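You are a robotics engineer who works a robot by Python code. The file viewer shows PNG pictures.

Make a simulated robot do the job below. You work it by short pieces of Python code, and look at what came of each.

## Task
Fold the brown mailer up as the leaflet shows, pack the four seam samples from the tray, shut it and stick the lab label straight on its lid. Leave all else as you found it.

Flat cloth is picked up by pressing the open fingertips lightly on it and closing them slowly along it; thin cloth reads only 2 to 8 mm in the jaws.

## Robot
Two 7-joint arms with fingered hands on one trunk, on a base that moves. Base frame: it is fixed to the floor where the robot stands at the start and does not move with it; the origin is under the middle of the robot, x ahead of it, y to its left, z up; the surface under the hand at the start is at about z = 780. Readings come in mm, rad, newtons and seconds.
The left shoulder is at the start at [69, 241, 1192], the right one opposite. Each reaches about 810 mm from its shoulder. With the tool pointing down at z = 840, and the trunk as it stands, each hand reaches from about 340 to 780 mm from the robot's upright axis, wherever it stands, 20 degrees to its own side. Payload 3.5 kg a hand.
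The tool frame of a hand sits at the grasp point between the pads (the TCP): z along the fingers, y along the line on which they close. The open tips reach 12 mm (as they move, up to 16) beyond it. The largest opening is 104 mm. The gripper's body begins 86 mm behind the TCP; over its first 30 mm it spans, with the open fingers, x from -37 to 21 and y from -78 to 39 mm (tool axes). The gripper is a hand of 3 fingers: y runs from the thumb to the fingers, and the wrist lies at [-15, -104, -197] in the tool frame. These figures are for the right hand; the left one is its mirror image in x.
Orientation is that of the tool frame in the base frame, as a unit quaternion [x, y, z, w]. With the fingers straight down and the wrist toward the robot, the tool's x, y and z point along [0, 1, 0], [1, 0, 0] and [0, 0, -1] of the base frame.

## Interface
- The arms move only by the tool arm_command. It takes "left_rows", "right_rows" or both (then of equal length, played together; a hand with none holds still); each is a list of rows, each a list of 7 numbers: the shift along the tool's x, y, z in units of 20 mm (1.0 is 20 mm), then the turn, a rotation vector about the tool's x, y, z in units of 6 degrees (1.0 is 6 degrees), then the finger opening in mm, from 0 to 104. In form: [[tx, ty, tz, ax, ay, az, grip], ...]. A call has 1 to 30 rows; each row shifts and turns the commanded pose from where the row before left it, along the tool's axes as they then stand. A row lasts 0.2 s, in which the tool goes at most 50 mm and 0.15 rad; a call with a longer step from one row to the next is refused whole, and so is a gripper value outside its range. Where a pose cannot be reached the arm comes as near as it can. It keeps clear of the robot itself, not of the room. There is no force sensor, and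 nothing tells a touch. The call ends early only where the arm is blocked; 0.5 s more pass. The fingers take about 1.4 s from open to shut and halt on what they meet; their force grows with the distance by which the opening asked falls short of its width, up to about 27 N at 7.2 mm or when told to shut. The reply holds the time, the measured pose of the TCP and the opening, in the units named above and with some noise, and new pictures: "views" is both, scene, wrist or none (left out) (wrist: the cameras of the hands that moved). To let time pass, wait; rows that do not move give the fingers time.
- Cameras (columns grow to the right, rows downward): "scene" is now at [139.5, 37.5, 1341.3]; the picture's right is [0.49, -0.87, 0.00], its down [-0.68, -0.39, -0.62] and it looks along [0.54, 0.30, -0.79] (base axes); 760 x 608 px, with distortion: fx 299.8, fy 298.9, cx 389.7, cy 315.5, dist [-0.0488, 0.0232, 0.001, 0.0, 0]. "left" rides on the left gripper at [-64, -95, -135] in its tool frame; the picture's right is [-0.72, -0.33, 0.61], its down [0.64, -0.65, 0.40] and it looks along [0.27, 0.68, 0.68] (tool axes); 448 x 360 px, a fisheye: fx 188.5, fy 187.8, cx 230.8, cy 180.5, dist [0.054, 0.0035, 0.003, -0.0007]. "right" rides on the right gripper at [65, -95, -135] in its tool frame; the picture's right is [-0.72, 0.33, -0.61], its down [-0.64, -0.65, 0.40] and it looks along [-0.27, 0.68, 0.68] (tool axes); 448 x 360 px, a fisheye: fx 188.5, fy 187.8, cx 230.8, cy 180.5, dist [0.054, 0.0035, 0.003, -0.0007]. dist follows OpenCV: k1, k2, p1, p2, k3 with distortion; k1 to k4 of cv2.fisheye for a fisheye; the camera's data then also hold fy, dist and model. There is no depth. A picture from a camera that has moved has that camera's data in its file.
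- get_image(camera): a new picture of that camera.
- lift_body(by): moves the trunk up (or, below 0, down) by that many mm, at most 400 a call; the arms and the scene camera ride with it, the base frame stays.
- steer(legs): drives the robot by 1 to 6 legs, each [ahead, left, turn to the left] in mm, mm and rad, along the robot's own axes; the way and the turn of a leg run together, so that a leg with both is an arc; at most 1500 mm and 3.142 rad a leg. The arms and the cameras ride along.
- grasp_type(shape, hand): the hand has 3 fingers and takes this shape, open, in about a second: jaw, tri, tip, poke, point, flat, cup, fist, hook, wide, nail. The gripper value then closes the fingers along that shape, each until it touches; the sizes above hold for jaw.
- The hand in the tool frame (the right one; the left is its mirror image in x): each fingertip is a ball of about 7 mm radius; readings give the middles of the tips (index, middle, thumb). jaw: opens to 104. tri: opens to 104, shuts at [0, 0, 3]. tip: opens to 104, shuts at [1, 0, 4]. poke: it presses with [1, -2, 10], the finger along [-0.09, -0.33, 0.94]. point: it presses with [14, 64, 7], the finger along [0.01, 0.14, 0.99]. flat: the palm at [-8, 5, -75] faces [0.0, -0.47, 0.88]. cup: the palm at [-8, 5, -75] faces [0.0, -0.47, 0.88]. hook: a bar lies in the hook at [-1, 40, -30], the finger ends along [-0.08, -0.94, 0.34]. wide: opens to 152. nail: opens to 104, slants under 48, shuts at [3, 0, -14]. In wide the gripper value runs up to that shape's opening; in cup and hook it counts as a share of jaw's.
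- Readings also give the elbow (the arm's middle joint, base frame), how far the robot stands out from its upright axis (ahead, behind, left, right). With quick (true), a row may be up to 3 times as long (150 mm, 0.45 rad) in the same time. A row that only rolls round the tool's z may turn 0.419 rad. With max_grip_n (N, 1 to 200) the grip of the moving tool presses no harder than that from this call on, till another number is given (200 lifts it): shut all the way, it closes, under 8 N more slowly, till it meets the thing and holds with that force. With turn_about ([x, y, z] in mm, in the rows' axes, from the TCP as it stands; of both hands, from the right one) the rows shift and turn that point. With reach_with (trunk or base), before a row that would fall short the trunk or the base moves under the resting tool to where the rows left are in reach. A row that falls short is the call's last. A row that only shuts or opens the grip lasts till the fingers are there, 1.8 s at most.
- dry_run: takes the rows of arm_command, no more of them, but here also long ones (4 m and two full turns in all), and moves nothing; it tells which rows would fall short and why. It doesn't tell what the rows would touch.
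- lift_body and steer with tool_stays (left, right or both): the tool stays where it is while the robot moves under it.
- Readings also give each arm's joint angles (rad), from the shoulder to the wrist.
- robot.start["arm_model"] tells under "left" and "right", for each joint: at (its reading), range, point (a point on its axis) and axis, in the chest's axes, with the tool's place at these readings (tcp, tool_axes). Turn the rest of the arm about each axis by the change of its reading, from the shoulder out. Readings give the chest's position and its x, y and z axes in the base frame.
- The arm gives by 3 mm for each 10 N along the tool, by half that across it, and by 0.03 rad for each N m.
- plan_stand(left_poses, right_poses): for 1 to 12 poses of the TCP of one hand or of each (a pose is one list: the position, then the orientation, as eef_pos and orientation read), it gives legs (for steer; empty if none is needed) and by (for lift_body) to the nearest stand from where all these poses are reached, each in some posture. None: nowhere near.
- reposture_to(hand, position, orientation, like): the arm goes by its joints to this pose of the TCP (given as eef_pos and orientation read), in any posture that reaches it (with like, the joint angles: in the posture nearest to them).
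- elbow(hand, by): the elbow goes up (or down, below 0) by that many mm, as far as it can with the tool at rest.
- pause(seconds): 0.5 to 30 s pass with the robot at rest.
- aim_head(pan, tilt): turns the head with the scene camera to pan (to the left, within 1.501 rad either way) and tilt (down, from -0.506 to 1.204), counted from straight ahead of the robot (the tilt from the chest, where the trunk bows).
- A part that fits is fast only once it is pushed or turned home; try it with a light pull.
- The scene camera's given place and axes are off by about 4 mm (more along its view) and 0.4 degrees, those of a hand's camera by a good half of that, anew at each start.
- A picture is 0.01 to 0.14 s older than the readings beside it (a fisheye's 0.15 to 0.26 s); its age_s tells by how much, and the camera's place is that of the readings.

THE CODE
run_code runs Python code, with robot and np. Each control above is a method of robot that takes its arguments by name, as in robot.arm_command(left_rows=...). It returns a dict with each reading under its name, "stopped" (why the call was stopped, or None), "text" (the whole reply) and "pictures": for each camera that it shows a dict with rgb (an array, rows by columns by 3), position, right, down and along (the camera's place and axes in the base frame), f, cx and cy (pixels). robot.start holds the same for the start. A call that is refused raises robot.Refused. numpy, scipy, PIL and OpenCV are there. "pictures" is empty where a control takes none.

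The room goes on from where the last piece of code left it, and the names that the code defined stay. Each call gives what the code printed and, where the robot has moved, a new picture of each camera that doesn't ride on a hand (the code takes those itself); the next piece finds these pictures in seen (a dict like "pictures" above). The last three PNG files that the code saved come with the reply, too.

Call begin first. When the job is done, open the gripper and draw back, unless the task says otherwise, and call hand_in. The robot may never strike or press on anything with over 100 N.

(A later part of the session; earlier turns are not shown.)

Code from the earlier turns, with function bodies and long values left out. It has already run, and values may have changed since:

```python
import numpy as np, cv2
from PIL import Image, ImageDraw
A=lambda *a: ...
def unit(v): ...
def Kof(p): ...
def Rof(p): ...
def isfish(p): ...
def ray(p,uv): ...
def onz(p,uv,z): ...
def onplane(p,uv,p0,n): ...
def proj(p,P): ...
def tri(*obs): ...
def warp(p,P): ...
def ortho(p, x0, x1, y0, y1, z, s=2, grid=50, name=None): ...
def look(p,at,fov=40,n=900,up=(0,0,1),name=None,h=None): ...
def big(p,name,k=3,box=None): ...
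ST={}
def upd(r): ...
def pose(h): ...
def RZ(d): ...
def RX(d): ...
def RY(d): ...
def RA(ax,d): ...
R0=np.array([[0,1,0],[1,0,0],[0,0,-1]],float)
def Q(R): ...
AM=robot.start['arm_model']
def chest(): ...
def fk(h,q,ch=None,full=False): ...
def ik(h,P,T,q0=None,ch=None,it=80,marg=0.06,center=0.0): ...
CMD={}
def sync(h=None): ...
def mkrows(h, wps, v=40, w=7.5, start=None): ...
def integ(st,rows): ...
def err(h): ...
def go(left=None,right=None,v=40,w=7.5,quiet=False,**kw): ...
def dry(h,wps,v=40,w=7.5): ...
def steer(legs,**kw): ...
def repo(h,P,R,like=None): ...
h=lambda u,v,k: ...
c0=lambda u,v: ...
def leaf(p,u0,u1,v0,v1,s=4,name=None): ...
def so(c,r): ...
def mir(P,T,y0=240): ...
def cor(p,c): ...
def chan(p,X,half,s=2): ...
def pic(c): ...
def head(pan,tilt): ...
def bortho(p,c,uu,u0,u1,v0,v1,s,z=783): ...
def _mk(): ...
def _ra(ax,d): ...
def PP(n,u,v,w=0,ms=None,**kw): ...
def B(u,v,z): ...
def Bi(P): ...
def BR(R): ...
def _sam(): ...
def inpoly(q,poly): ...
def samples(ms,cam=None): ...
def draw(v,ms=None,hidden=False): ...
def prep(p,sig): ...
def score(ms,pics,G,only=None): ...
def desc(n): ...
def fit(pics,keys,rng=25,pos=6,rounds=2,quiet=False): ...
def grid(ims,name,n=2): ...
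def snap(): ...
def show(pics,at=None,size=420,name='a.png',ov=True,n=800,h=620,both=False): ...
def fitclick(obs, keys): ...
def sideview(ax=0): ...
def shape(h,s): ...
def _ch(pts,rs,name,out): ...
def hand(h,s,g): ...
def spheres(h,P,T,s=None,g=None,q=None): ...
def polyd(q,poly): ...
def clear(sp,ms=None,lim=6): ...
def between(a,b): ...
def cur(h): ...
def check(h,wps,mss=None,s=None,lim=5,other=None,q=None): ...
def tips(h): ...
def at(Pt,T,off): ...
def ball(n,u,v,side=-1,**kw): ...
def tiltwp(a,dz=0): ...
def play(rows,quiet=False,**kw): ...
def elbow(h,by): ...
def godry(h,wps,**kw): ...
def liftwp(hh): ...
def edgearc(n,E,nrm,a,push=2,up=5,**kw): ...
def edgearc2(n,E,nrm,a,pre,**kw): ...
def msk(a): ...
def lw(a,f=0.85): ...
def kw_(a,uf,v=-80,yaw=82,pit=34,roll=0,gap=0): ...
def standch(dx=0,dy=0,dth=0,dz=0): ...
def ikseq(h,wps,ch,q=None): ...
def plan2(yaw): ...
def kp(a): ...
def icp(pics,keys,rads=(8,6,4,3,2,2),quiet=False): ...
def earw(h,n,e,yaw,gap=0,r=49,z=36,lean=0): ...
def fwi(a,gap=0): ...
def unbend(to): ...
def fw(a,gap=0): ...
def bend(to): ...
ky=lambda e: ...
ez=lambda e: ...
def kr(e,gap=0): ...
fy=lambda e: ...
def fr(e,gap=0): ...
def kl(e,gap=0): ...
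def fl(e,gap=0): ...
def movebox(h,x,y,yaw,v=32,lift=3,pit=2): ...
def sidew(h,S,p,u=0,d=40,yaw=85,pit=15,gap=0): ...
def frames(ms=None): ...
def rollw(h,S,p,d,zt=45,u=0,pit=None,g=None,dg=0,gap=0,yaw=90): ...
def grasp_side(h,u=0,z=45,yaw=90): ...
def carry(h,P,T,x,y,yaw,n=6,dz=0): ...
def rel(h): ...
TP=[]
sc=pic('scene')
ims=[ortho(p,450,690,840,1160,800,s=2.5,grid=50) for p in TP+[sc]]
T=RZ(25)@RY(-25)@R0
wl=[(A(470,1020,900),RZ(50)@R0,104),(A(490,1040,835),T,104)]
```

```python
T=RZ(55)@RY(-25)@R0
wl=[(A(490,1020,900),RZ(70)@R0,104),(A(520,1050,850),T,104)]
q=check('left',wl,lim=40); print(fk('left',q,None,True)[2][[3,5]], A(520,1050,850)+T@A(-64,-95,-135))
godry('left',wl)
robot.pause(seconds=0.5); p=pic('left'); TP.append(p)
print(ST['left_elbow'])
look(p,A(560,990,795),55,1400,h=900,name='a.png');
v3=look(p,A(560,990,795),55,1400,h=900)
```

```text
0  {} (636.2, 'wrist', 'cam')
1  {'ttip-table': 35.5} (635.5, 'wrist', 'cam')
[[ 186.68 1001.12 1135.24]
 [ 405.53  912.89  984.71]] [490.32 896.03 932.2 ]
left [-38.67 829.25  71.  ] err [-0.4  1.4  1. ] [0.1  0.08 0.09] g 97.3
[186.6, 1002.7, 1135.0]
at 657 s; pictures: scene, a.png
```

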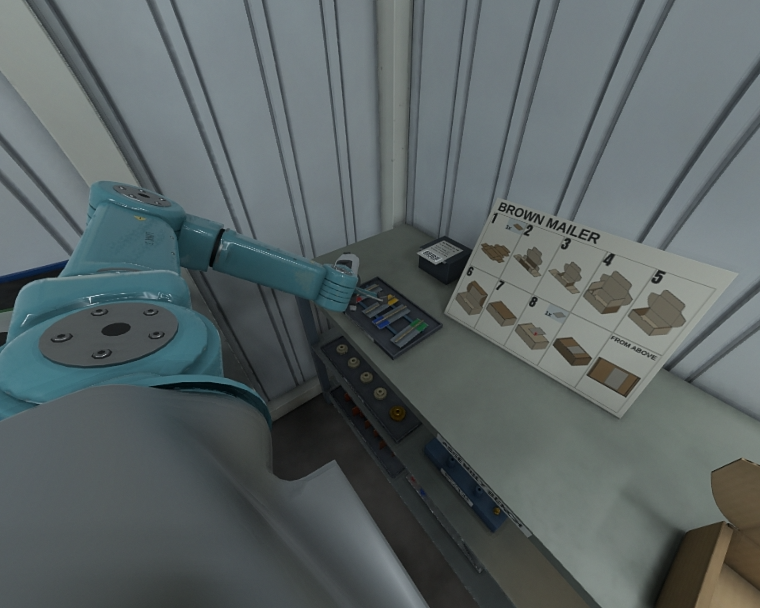

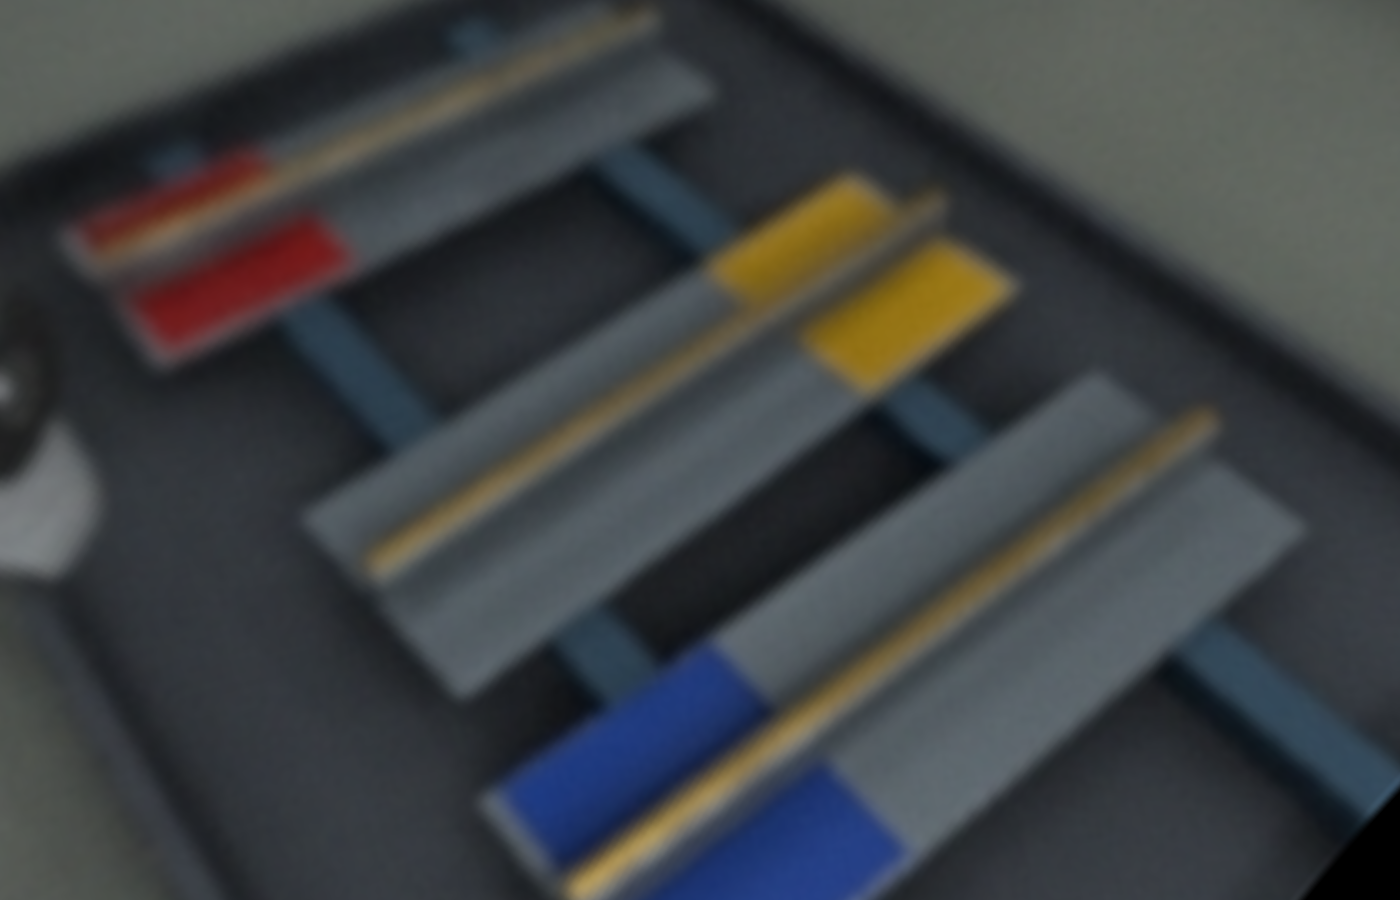

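```python
def o2p(p,cr,z=800,s=2.5,x1=690,y1=1160): return proj(p,A(x1-cr[1]/s,y1-cr[0]/s,z))[0]
pts={'Yfr':((446,190),(439,190),(1020,285)),'Ynr':((467,435),(460,434),(462,700)),'Ynl':((378,441),(373,440),(300,518)),'Yfl':((357,198),(352,198),(848,172)),
'Bfr':((573,198),(566,198),(1310,522)),'Bfl':((486,199),(481,199),(1097,368)),'Bnl':((493,443),(488,442),(478,800)),
'Ybead far':((391,187),(393,187),(940,192)),'Ybead near':((410,438),(414,441),(372,572)),'Bbead far':((521,195),(524,195),(1215,412)),
'Rfr':((292,205),(284,205),(720,92)),'Rnr':((297,450),(289,450),(162,372)),'rail far end':((182,262),(174,262),(462,22))}
for k,(a,b,c) in pts.items(): print(k,*tri((TP[0],o2p(TP[0],a)),(TP[1],o2p(TP[1],b)),(v3,c)))
grid([ortho(p,470,650,840,1120,795,s=3,grid=20) for p in TP],'a.png',2)
```

```text
Yfr [615.31 985.45 795.38] [0.8, 0.2, 0.9]
Ynr [515.74 976.34 795.77] [0.6, 0.3, 0.5]
Ynl [ 513.12 1012.18  795.  ] [0.4, 0.2, 0.6]
Yfl [ 611.9  1020.43  796.08] [0.1, 0.2, 0.1]
Bfr [611.99 933.39 796.24] [0.9, 0.3, 0.9]
Bfl [611.49 968.07 795.94] [0.2, 0.1, 0.1]
Bnl [511.9  965.6  794.64] [0.3, 0.3, 0.3]
Ybead far [ 614.54 1002.59  801.96] [0.4, 0.4, 0.7]
Ybead near [514.93 993.34 803.31] [0.4, 0.7, 0.6]
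Bbead far [611.22 950.3  803.01] [0.3, 0.1, 0.2]
Rfr [ 609.17 1048.58  795.36] [0.8, 0.1, 0.8]
Rnr [ 509.2  1046.61  794.38] [0.2, 0.5, 0.5]
rail far end [ 585.98 1093.81  794.76] [0.5, 0.2, 0.4]
at 657 s; pictures: a.png
```

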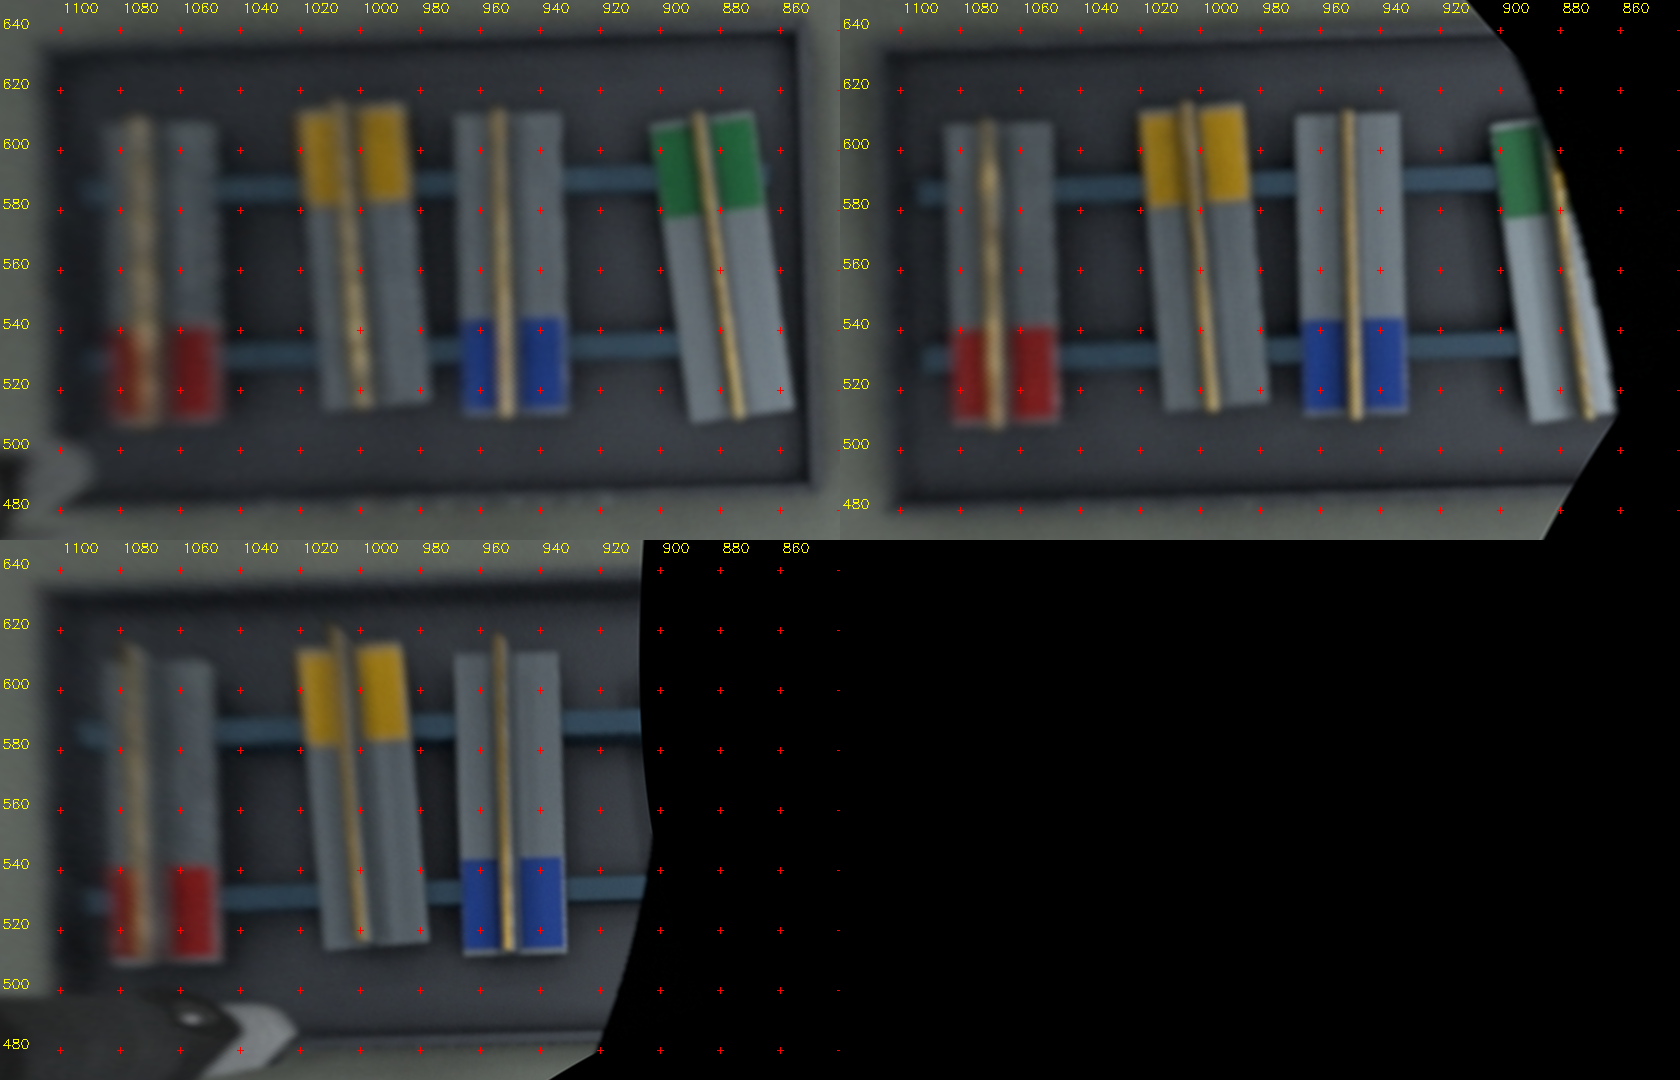

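```python
SMP={'green':(561.4,879.3,7.7),'blue':(562,949.5,1.3),'yellow':(564,998.6,5.0),'red':(559,1066,1.2)}
def sgrasp(n,z):
    x,y,a=SMP[n]; T=RZ(90+a)@R0
    return A(x,y,z)-T@A(1.2,-0.3,0),T
def sview(n,name='a.png'):
    robot.pause(seconds=0.5); p=pic('left'); x,y,a=SMP[n]
    v=look(p,A(x,y,800),60,1000,h=760); im=np.ascontiguousarray(v['rgb'])
    c=A([[50,17.5],[50,-17.5],[-50,-17.5],[-50,17.5]]); C=np.c_[c,np.zeros(4)]@RZ(a).T+A(x,y,795.4)
    for uv in proj(v,np.vstack([C,A([[50,0,7.5],[-50,0,7.5]])@RZ(a).T+A(x,y,795.4)])): cv2.drawMarker(im,tuple(int(k) for k in uv),(255,0,0),cv2.MARKER_CROSS,14,1)
    for uv in proj(v,tips('left')): cv2.drawMarker(im,tuple(int(k) for k in uv),(0,255,255),cv2.MARKER_CROSS,14,1)
    Image.fromarray(im).save(name); return p
P,T=sgrasp('green',822)
wl=[(A(520,1000,900),RZ(65)@RY(-10)@R0,60),(P+A(0,0,50),T,22),(P,T,22)]
check('left',wl,lim=30)
godry('left',wl); print(tips('left'))
sview('green');
```

```text
0  {} (593.9, 'wrist', 'cam')
1  {} (503.0, 'wrist', 'index')
2  {} (502.1, 'wrist', 'index')
left [  3.39 656.59  41.8 ] err [-0.65 -0.96 -0.2 ] [ 0.11  0.01 -0.02] g 21.1
[[564.74 896.65 817.44]
 [549.09 895.95 817.24]
 [564.15 862.16 818.77]]
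at 662 s; pictures: scene, a.png
```

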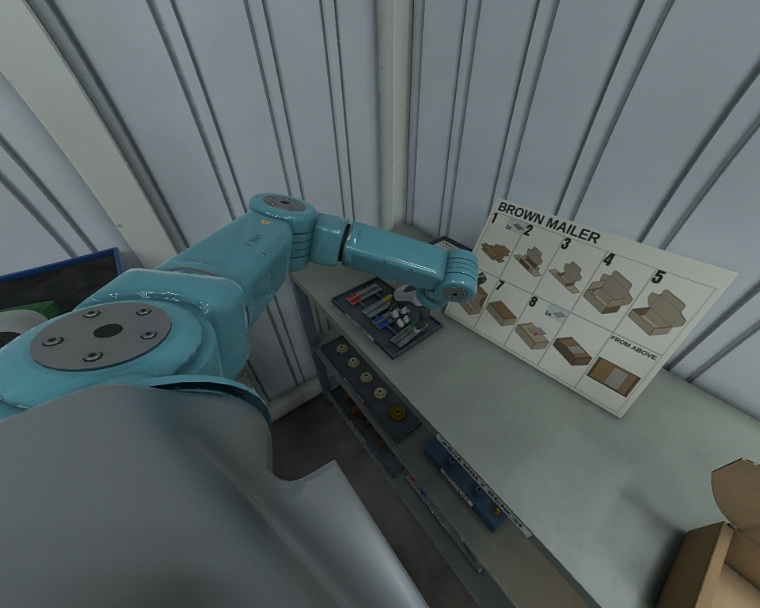

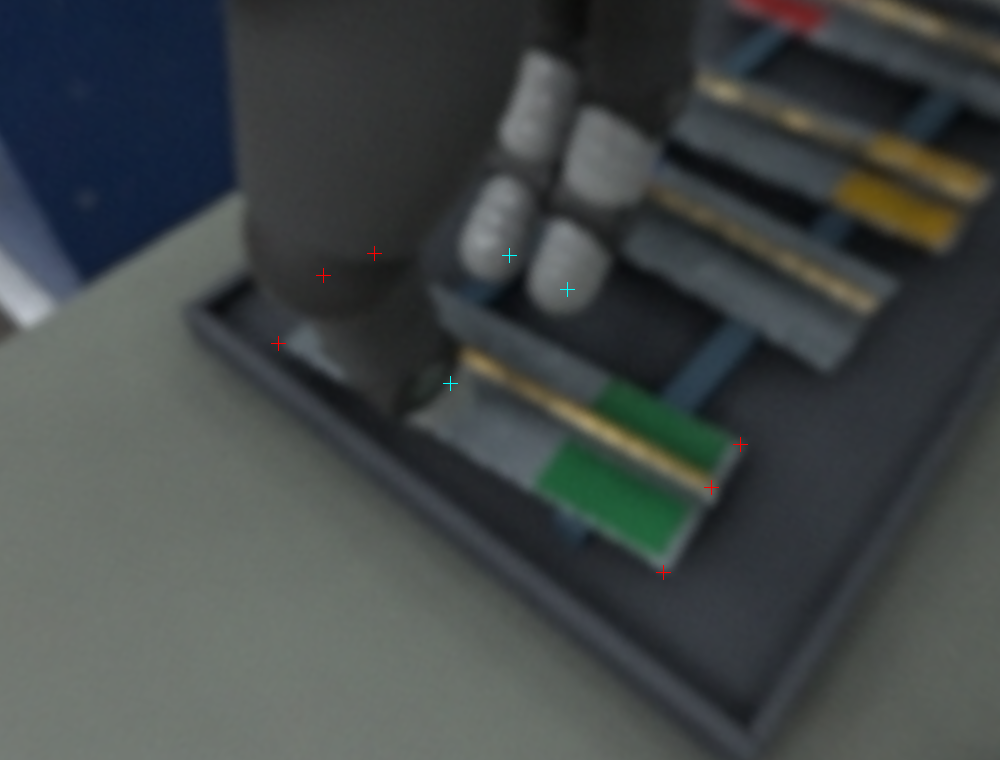

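```python
P,T=sgrasp('green',806.5)
go(left=[(P+A(0,0,6),T,15,2),(P,T,15,3)])
print(tips('left'))
go(left=[(P,T,0,4),(P,T,0,3)],max_grip_n=15)
print(tips('left'))
go(left=[(P+A(0,0,24),T,0,4)])
print(tips('left'))
sview('green');
```

```text
left [  3.59 658.59  27.1 ] err [-0.45  1.04  0.6 ] [ 0.12 -0.11 -0.13] g 14.9
[[567.   896.39 803.24]
 [549.76 893.29 803.5 ]
 [564.05 866.13 804.67]]
left [  3.79 656.99  28.7 ] err [-0.25 -0.56  2.2 ] [ 0.12 -0.11 -0.13] g 4.5
[[567.63 886.98 805.53]
 [550.16 884.86 805.49]
 [563.83 875.27 807.89]]
left [  2.49 656.19  51.5 ] err [-1.55 -1.36  1.  ] [ 0.12 -0.11 -0.13] g 0.1
[[567.29 883.48 827.52]
 [549.57 879.41 828.58]
 [561.32 876.03 829.  ]]
at 667 s; pictures: scene, a.png
```

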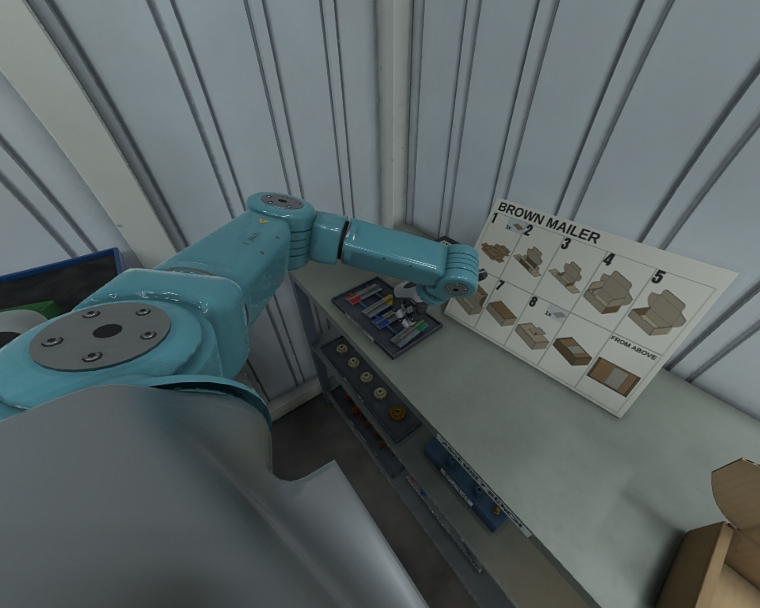

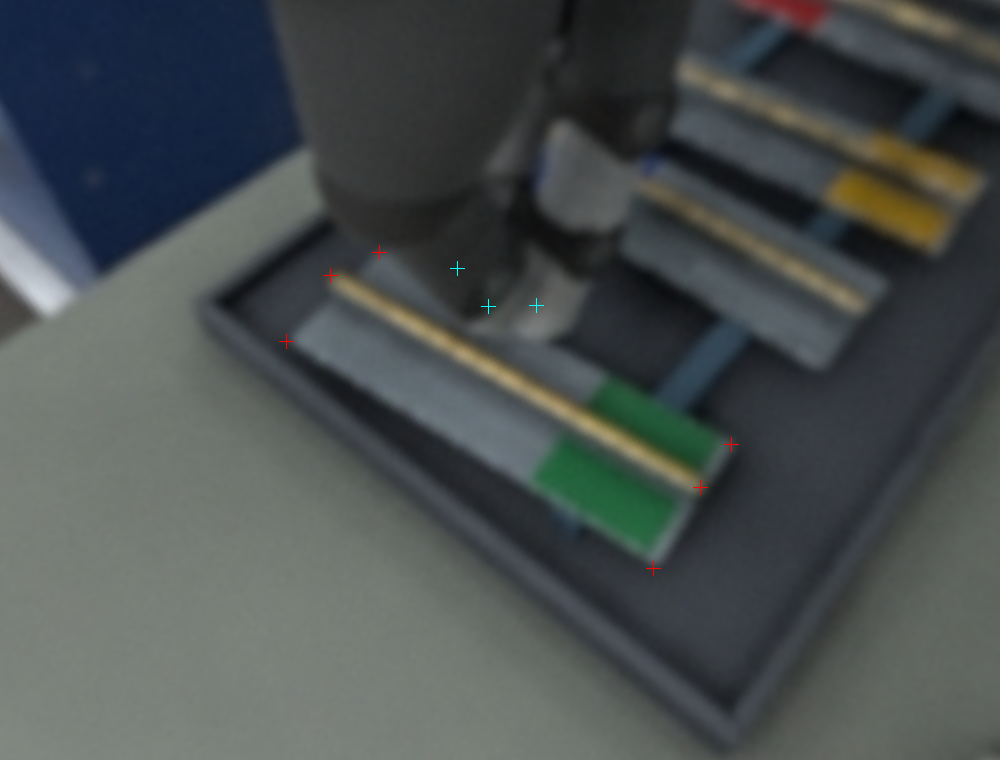

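```python
P,T=sgrasp('green',803)
go(left=[(P+A(0,0,20),T,15,2),(P+A(0,0,20),T,15,2),(P+A(0,0,6),T,15,2),(P,T,15,3)])
print(tips('left'))
go(left=[(P,T,8,3),(P,T,8,2)],max_grip_n=8)
print(tips('left'),ST['left_fingertips'])
go(left=[(P,T,2,3),(P,T,2,3)])
print(tips('left'),ST['left_fingertips'])
sview('green');
```

```text
left [  4.39 657.69  26.  ] err [0.35 0.14 3.  ] [ 0.36 -0.21  0.1 ] g 14.3
[[566.72 894.88 801.41]
 [549.58 892.53 802.13]
 [564.51 865.3  802.71]]
left [  3.09 656.99  25.7 ] err [-0.95 -0.56  2.7 ] [ 0.14 -0.34  0.1 ] g 9.7
[[565.46 888.72 802.65]
 [548.81 888.76 802.35]
 [562.83 872.51 804.69]] [[-5.1, 8.9, 3.1], [11.4, 11.2, 3.3], [-0.3, -6.8, 1.0]]
left [  2.99 657.29  26.  ] err [-1.05 -0.26  3.  ] [ 0.24 -0.21  0.1 ] g 7.8
[[565.48 888.84 802.95]
 [549.72 886.78 803.19]
 [562.72 872.81 804.98]] [[-5.2, 8.7, 3.1], [10.7, 8.8, 2.8], [-0.3, -6.8, 1.0]]
at 673 s; pictures: scene, a.png
```

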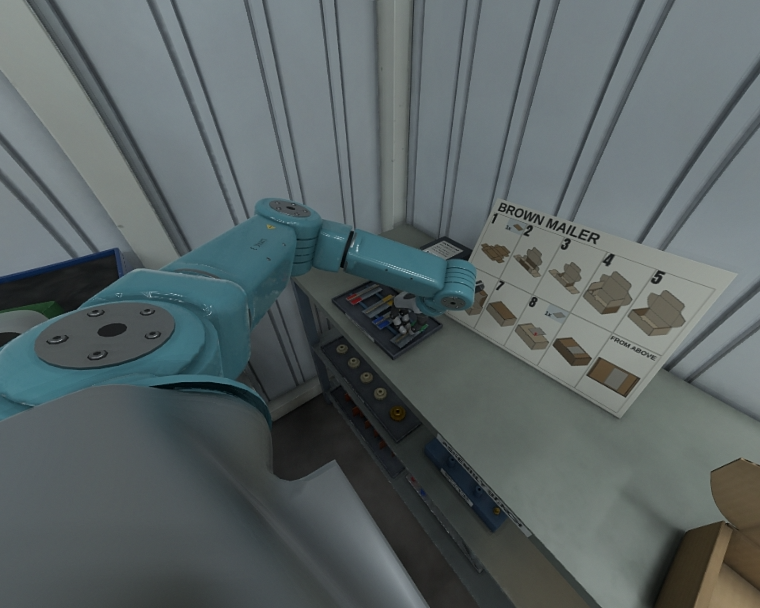

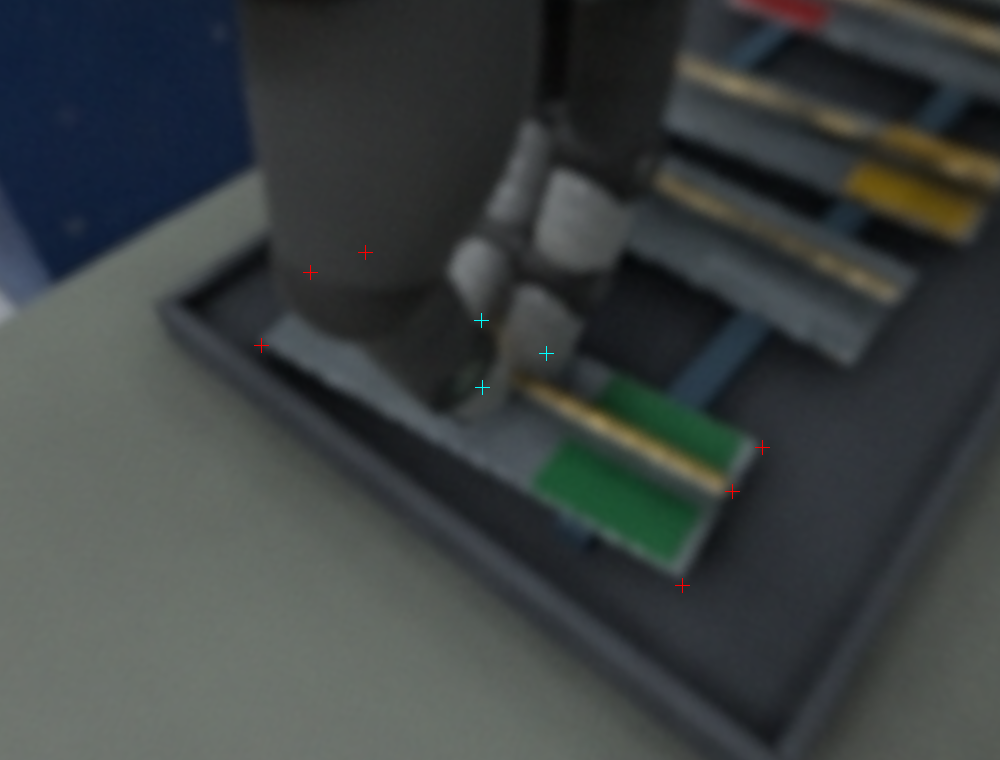

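```python
go(left=[(P+A(0,0,6),T,2,3)]); print(ST['left_fingertips'])
go(left=[(P+A(0,0,16),T,2,3)]); print(ST['left_fingertips'])
sview('green');print(ST['left_grip_width'])
```

```text
left [  3.39 657.49  31.1 ] err [-0.65 -0.06  2.1 ] [ 0.23  0.02 -0.02] g 4.5
[[-6.4, 7.4, 3.6], [12.1, 8.3, 2.7], [0.3, -4.9, 2.1]]
left [  2.59 656.59  40.4 ] err [-1.45 -0.96  1.4 ] [ 0.23  0.02 -0.02] g 0.0
[[-7.1, 6.4, 3.7], [9.9, 3.5, 4.0], [-1.2, -3.1, 3.6]]
0.0
at 675 s; pictures: scene, a.png
```

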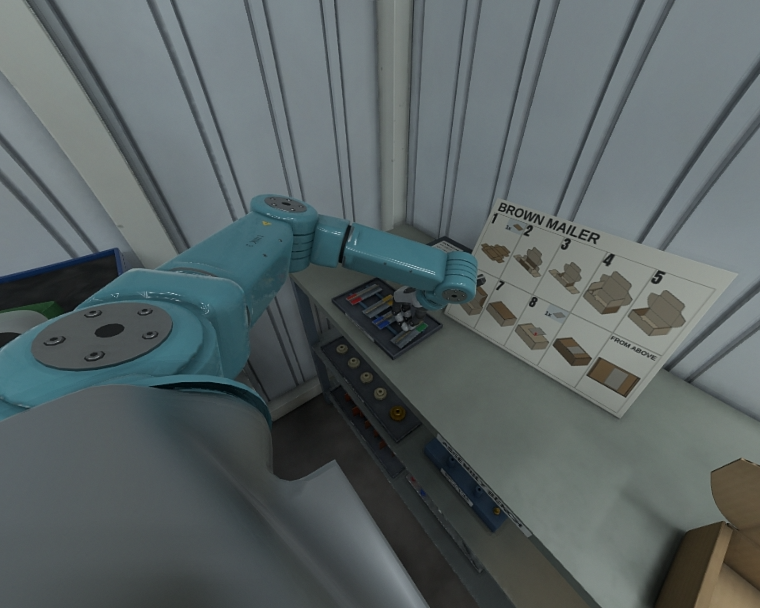

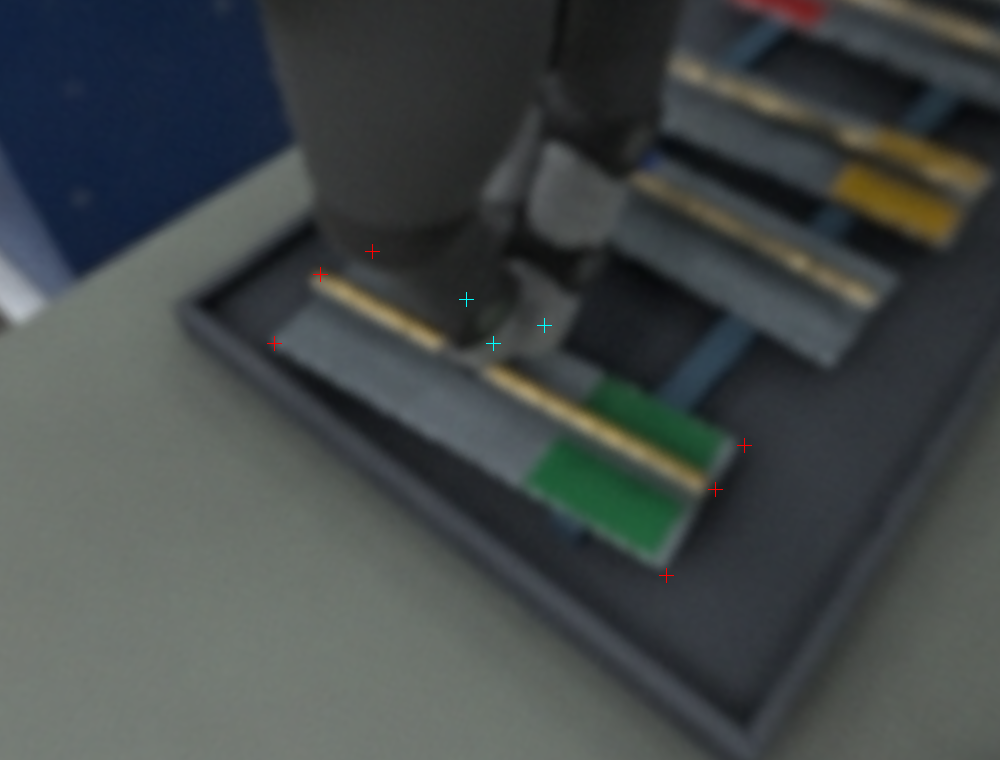

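```python
def slide(n,dy,dyaw=0):
    P,T=sgrasp(n,805.8); x,y,a=SMP[n]
    go(left=[(P+A(0,0,20),T,16),(P+A(0,0,20),T,16,2),(P+A(0,0,6),T,16,2),(P,T,16,2),(P,T,10,2),(P,T,10,2)],quiet=True,max_grip_n=8)
    SMP[n]=(x,y+dy,a+dyaw); P,T=sgrasp(n,805.8); P=P+A(0,np.sign(dy)*1.5,0)
    go(left=[(P,T,10,5),(P,T,10,1),(P,T,16,2),(P+A(0,0,25),T,16,3)],quiet=True)
SMP['green']=(560,879.5,7.7)
slide('green',10,-3)
P,T=sgrasp('green',825); go(left=[(P,T,46),(P,T,46,3)])
p=sview('green'); print(tips('left'))
ortho(p,470,650,830,1010,795.4,s=5,grid=20,name='b.png');
```

```text
left [  2.7  668.09  46.4 ] err [0.03 0.4  1.4 ] [ 0.01 -0.23  0.11] g 44.4
[[565.23 920.14 822.42]
 [547.66 918.96 822.05]
 [563.53 859.19 823.3 ]]
at 682 s; pictures: scene, a.png, b.png
```

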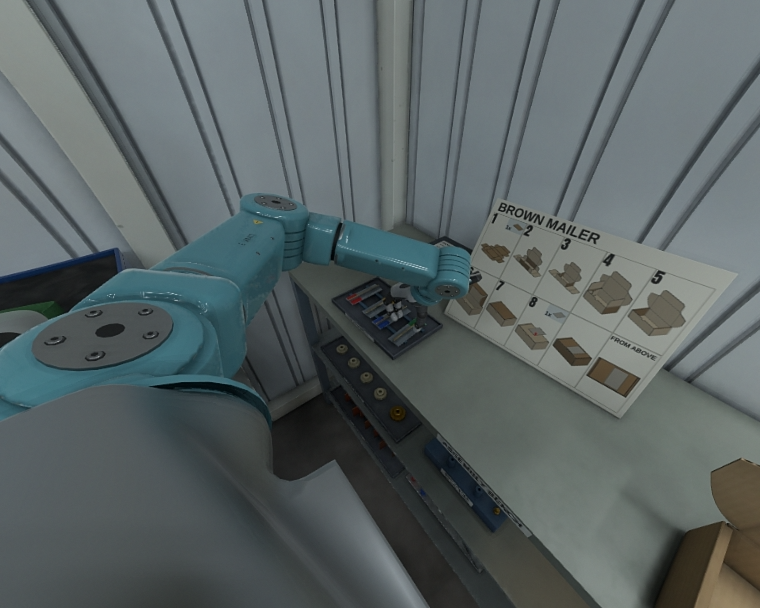

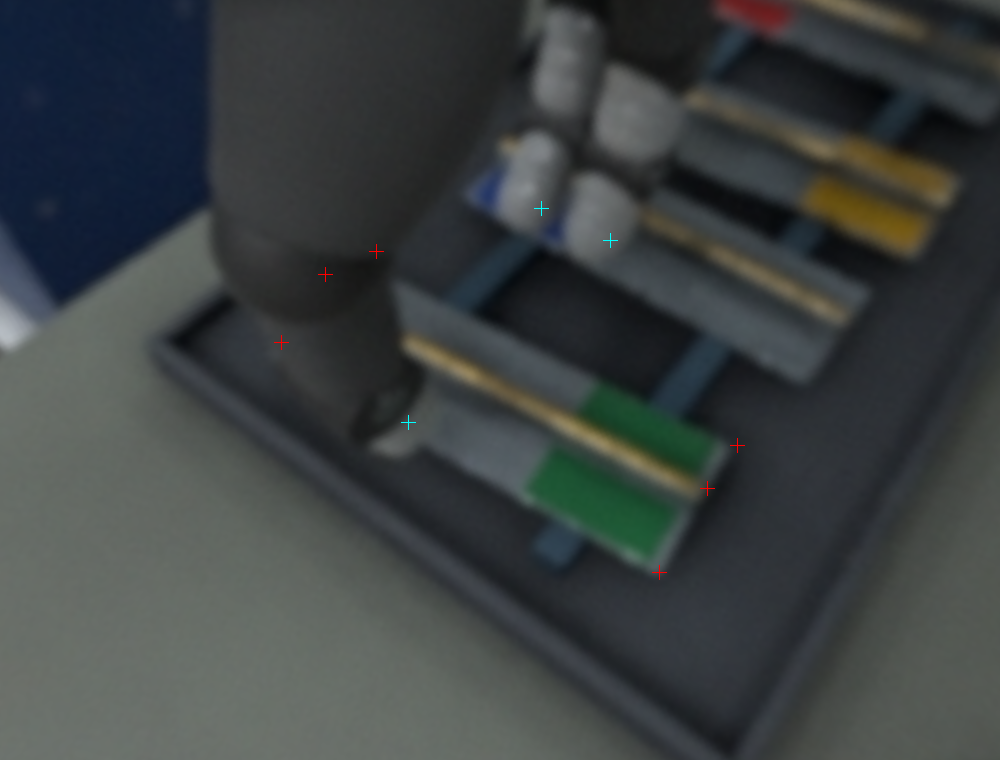

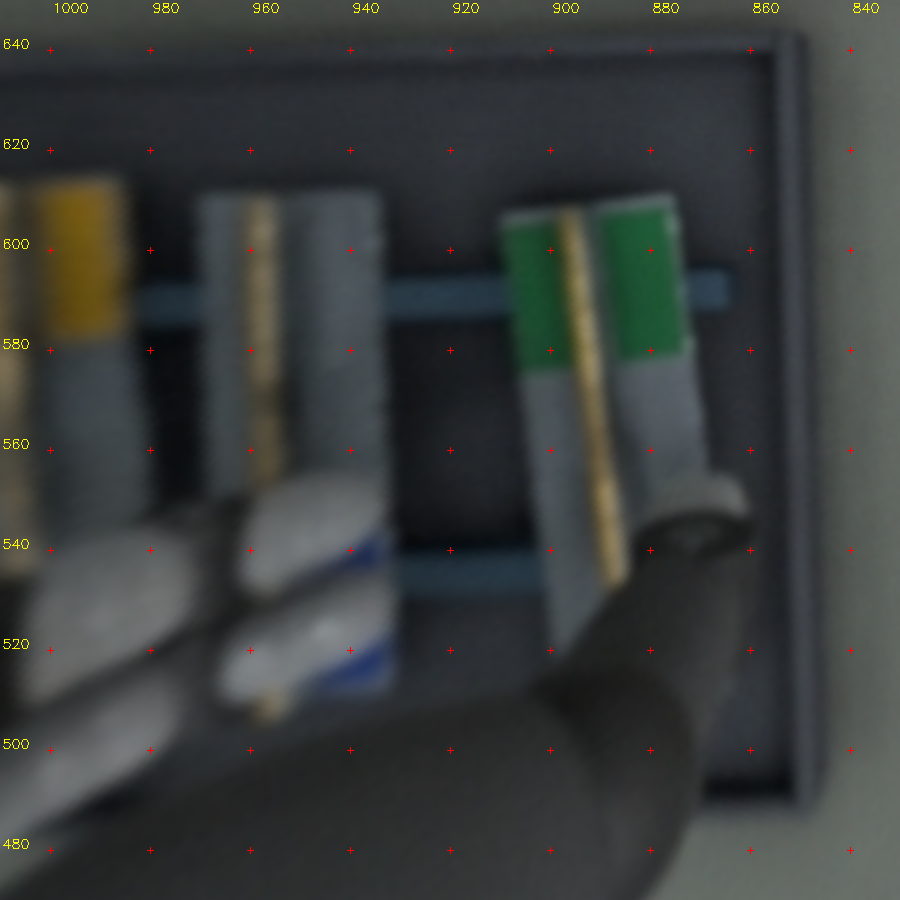

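```python
SMP['green']=(559.5,890,6.0)
P,T=sgrasp('green',797.5)
go(left=[(P+A(0,0,15),T,42,2),(P,T,42,4)])
print(tips('left'))
go(left=[(P,T,20,5),(P,T,20,3)],max_grip_n=8)
print(tips('left'))
go(left=[(P+A(0,0,30),T,20,5)])
print(tips('left'))
p=sview('green');print(ST['left_grip_width'])
```

```text
left [  1.7  668.09  18.5 ] err [-0.46 -0.12  1.  ] [-0.   -0.   -0.27] g 42.2
[[563.02 918.32 794.8 ]
 [546.68 917.89 795.  ]
 [563.23 862.06 795.5 ]]
left [  1.2  667.99  18.6 ] err [-0.96 -0.22  1.1 ] [-0.   -0.   -0.27] g 32.4
[[563.18 913.56 794.7 ]
 [546.98 911.84 794.6 ]
 [561.72 869.1  796.1 ]]
left [  0.5  669.49  49.2 ] err [-1.66  1.28  1.7 ] [-0.   -0.   -0.27] g 18.5
[[563.39 909.03 824.8 ]
 [546.57 907.44 825.  ]
 [560.21 875.64 825.9 ]]
18.5
at 688 s; pictures: scene, a.png
```

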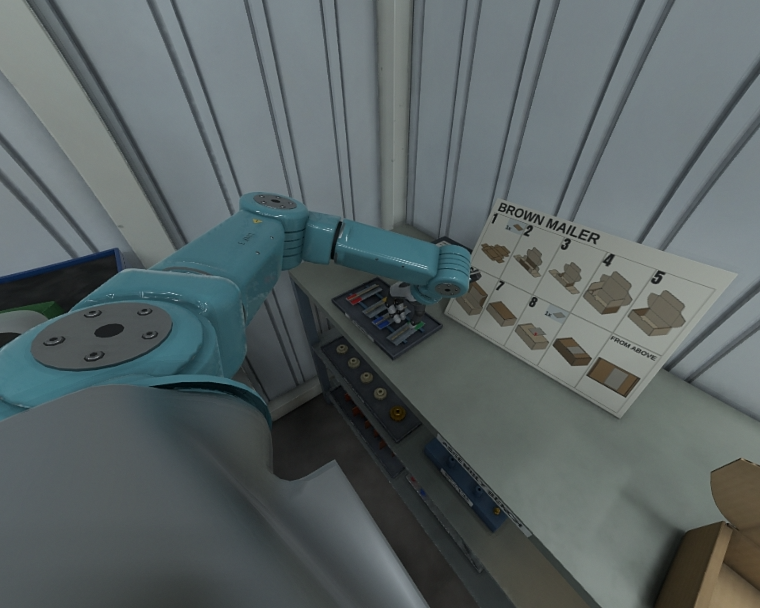

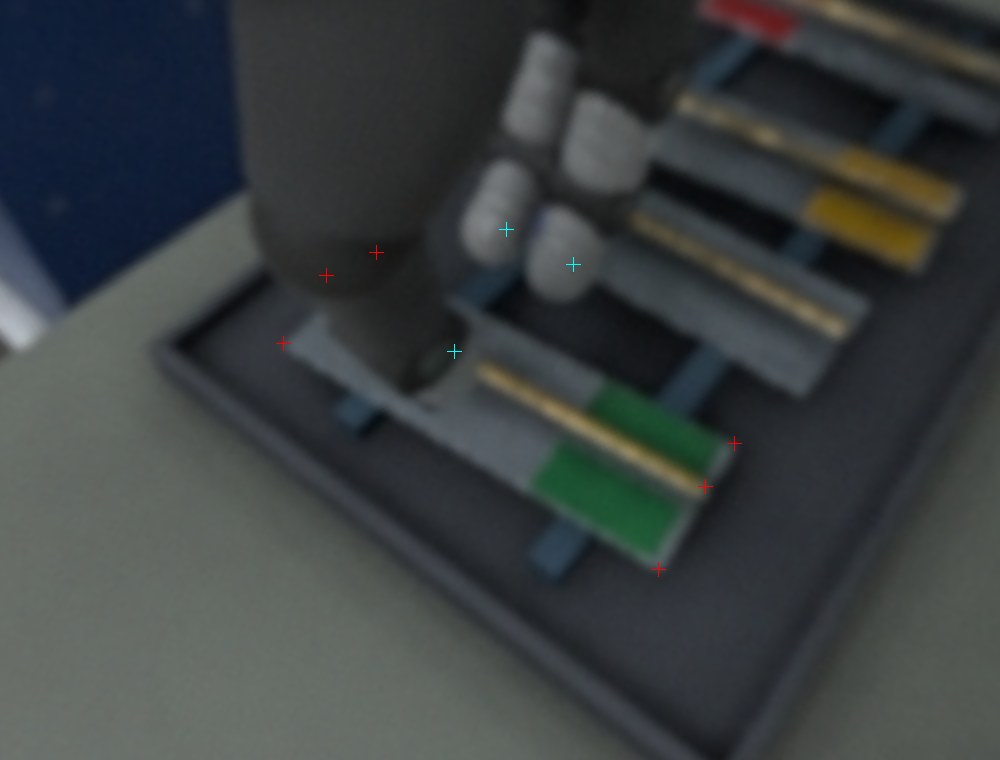

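```python
SMP['green']=(559.5,890,6.0)
P,T=sgrasp('green',793.5); T=T@RX(0)
go(left=[(P+A(0,0,30),T,43,4),(P+A(0,0,30),T,43,2),(P+A(0,0,15),T,43,2),(P,T,43,5)])
print(tips('left'))
go(left=[(P,T,24,5),(P,T,24,3)],max_grip_n=8)
print(tips('left'))
p=sview('green','b.png')
go(left=[(P+A(0,0,8),T,24,3)])
print(tips('left'))
go(left=[(P+A(0,0,24),T,24,4)])
print(tips('left'))
p=sview('green');print(ST['left_grip_width'])
```

```text
left [  0.4  668.69  16.9 ] err [-1.76  0.48  3.4 ] [ 0.25 -0.33 -0.16] g 40.7
[[561.63 919.44 793.24]
 [545.01 916.83 793.13]
 [562.39 861.81 794.8 ]]
left [  0.7  668.89  16.6 ] err [-1.46  0.68  3.1 ] [ 0.02 -0.34 -0.16] g 31.9
[[563.22 913.93 793.03]
 [545.67 913.54 792.33]
 [561.13 869.48 793.8 ]]
left [  1.9  668.79  22.6 ] err [-0.26  0.58  1.1 ] [ 0.01 -0.11 -0.27] g 31.1
[[564.45 913.82 799.01]
 [546.9  913.46 798.38]
 [562.27 869.38 799.8 ]]
left [  1.7  668.79  38.3 ] err [-0.46  0.58  0.8 ] [ 0.01 -0.11 -0.27] g 30.4
[[564.25 913.82 814.71]
 [546.7  913.46 814.08]
 [563.6  869.23 814.7 ]]
30.4
at 696 s; pictures: scene, b.png, a.png
```

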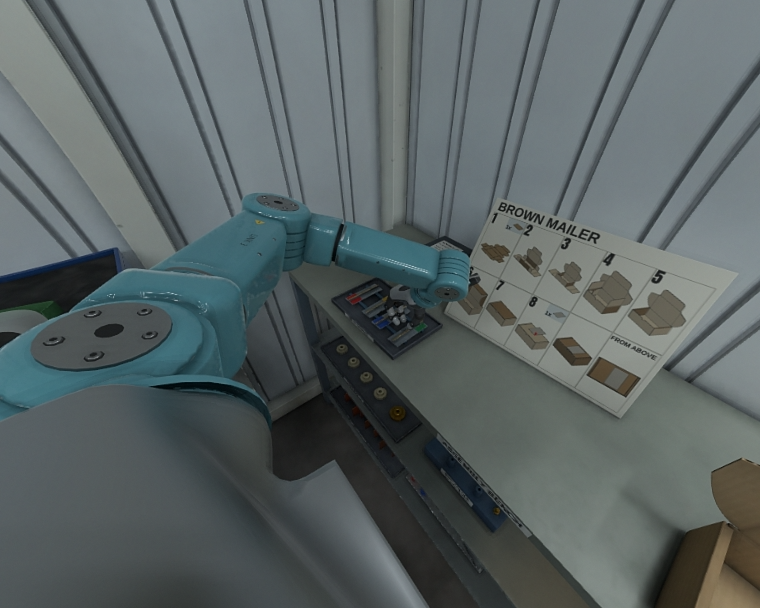

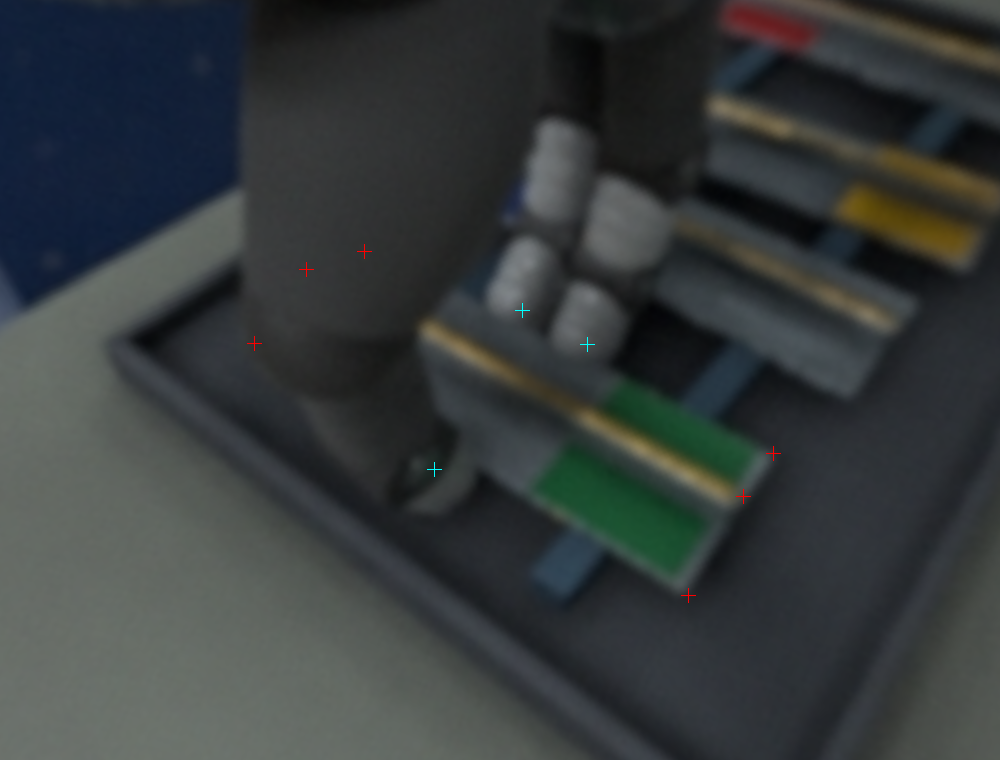

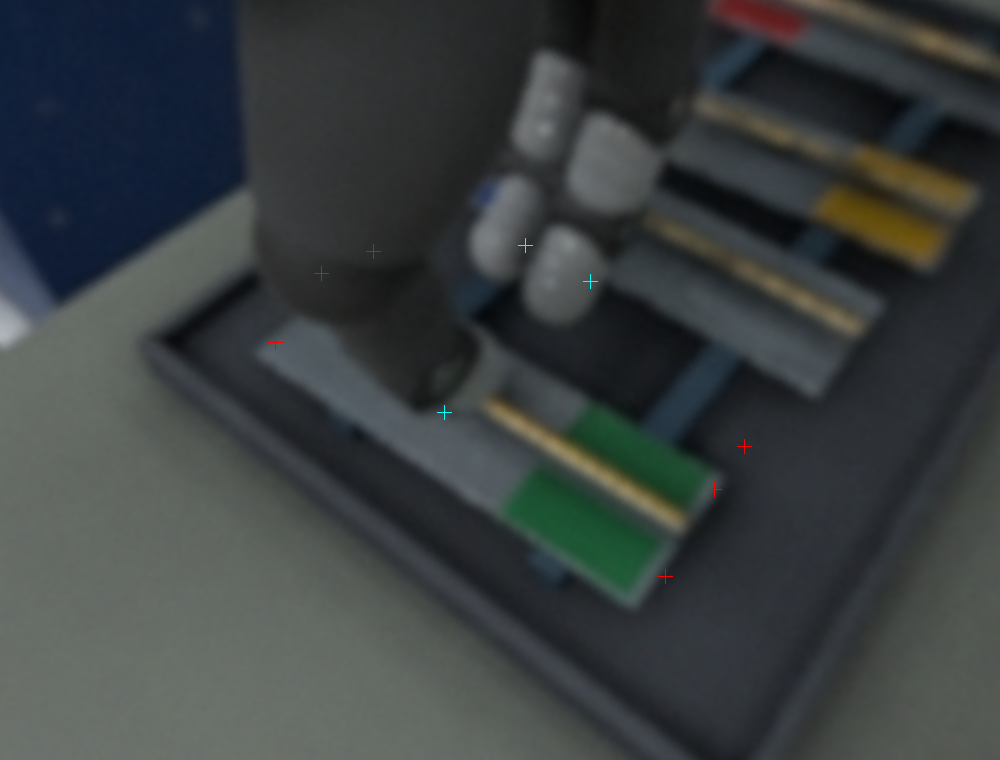

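```python
go(left=[(A(510,925,870),T,30)])
shape('left','nail')
P0,T0=CMD['left']
go(left=[(P0,T0,16,5),(P0,T0,16,3)])
upd(robot.pause(seconds=0.5)); print(ST['left_fingertips'])
p=pic('left')
ortho(p,470,650,830,1010,795.4,s=5,grid=20,name='b.png');
look(p,tips('left')[0],50,900,name='a.png');
```

```text
left [-50.05 703.66  90.2 ] err [-1.6  0.8  0.2] [ 0.01 -0.23 -0.27] g 28.6
left nail 98.5 [[0.6, 57.9, 3.2], [9.1, -4.1, -44.1], [0.2, -57.9, 2.3]]
left [-49.85 703.46  89.9 ] err [-1.4  0.6 -0.1] [ 0.01 -0.11 -0.27] g 16.6
[[-2.7, 15.7, -14.4], [9.1, -3.0, -46.4], [-1.8, -15.6, -15.1]]
at 704 s; pictures: scene, b.png, a.png
```

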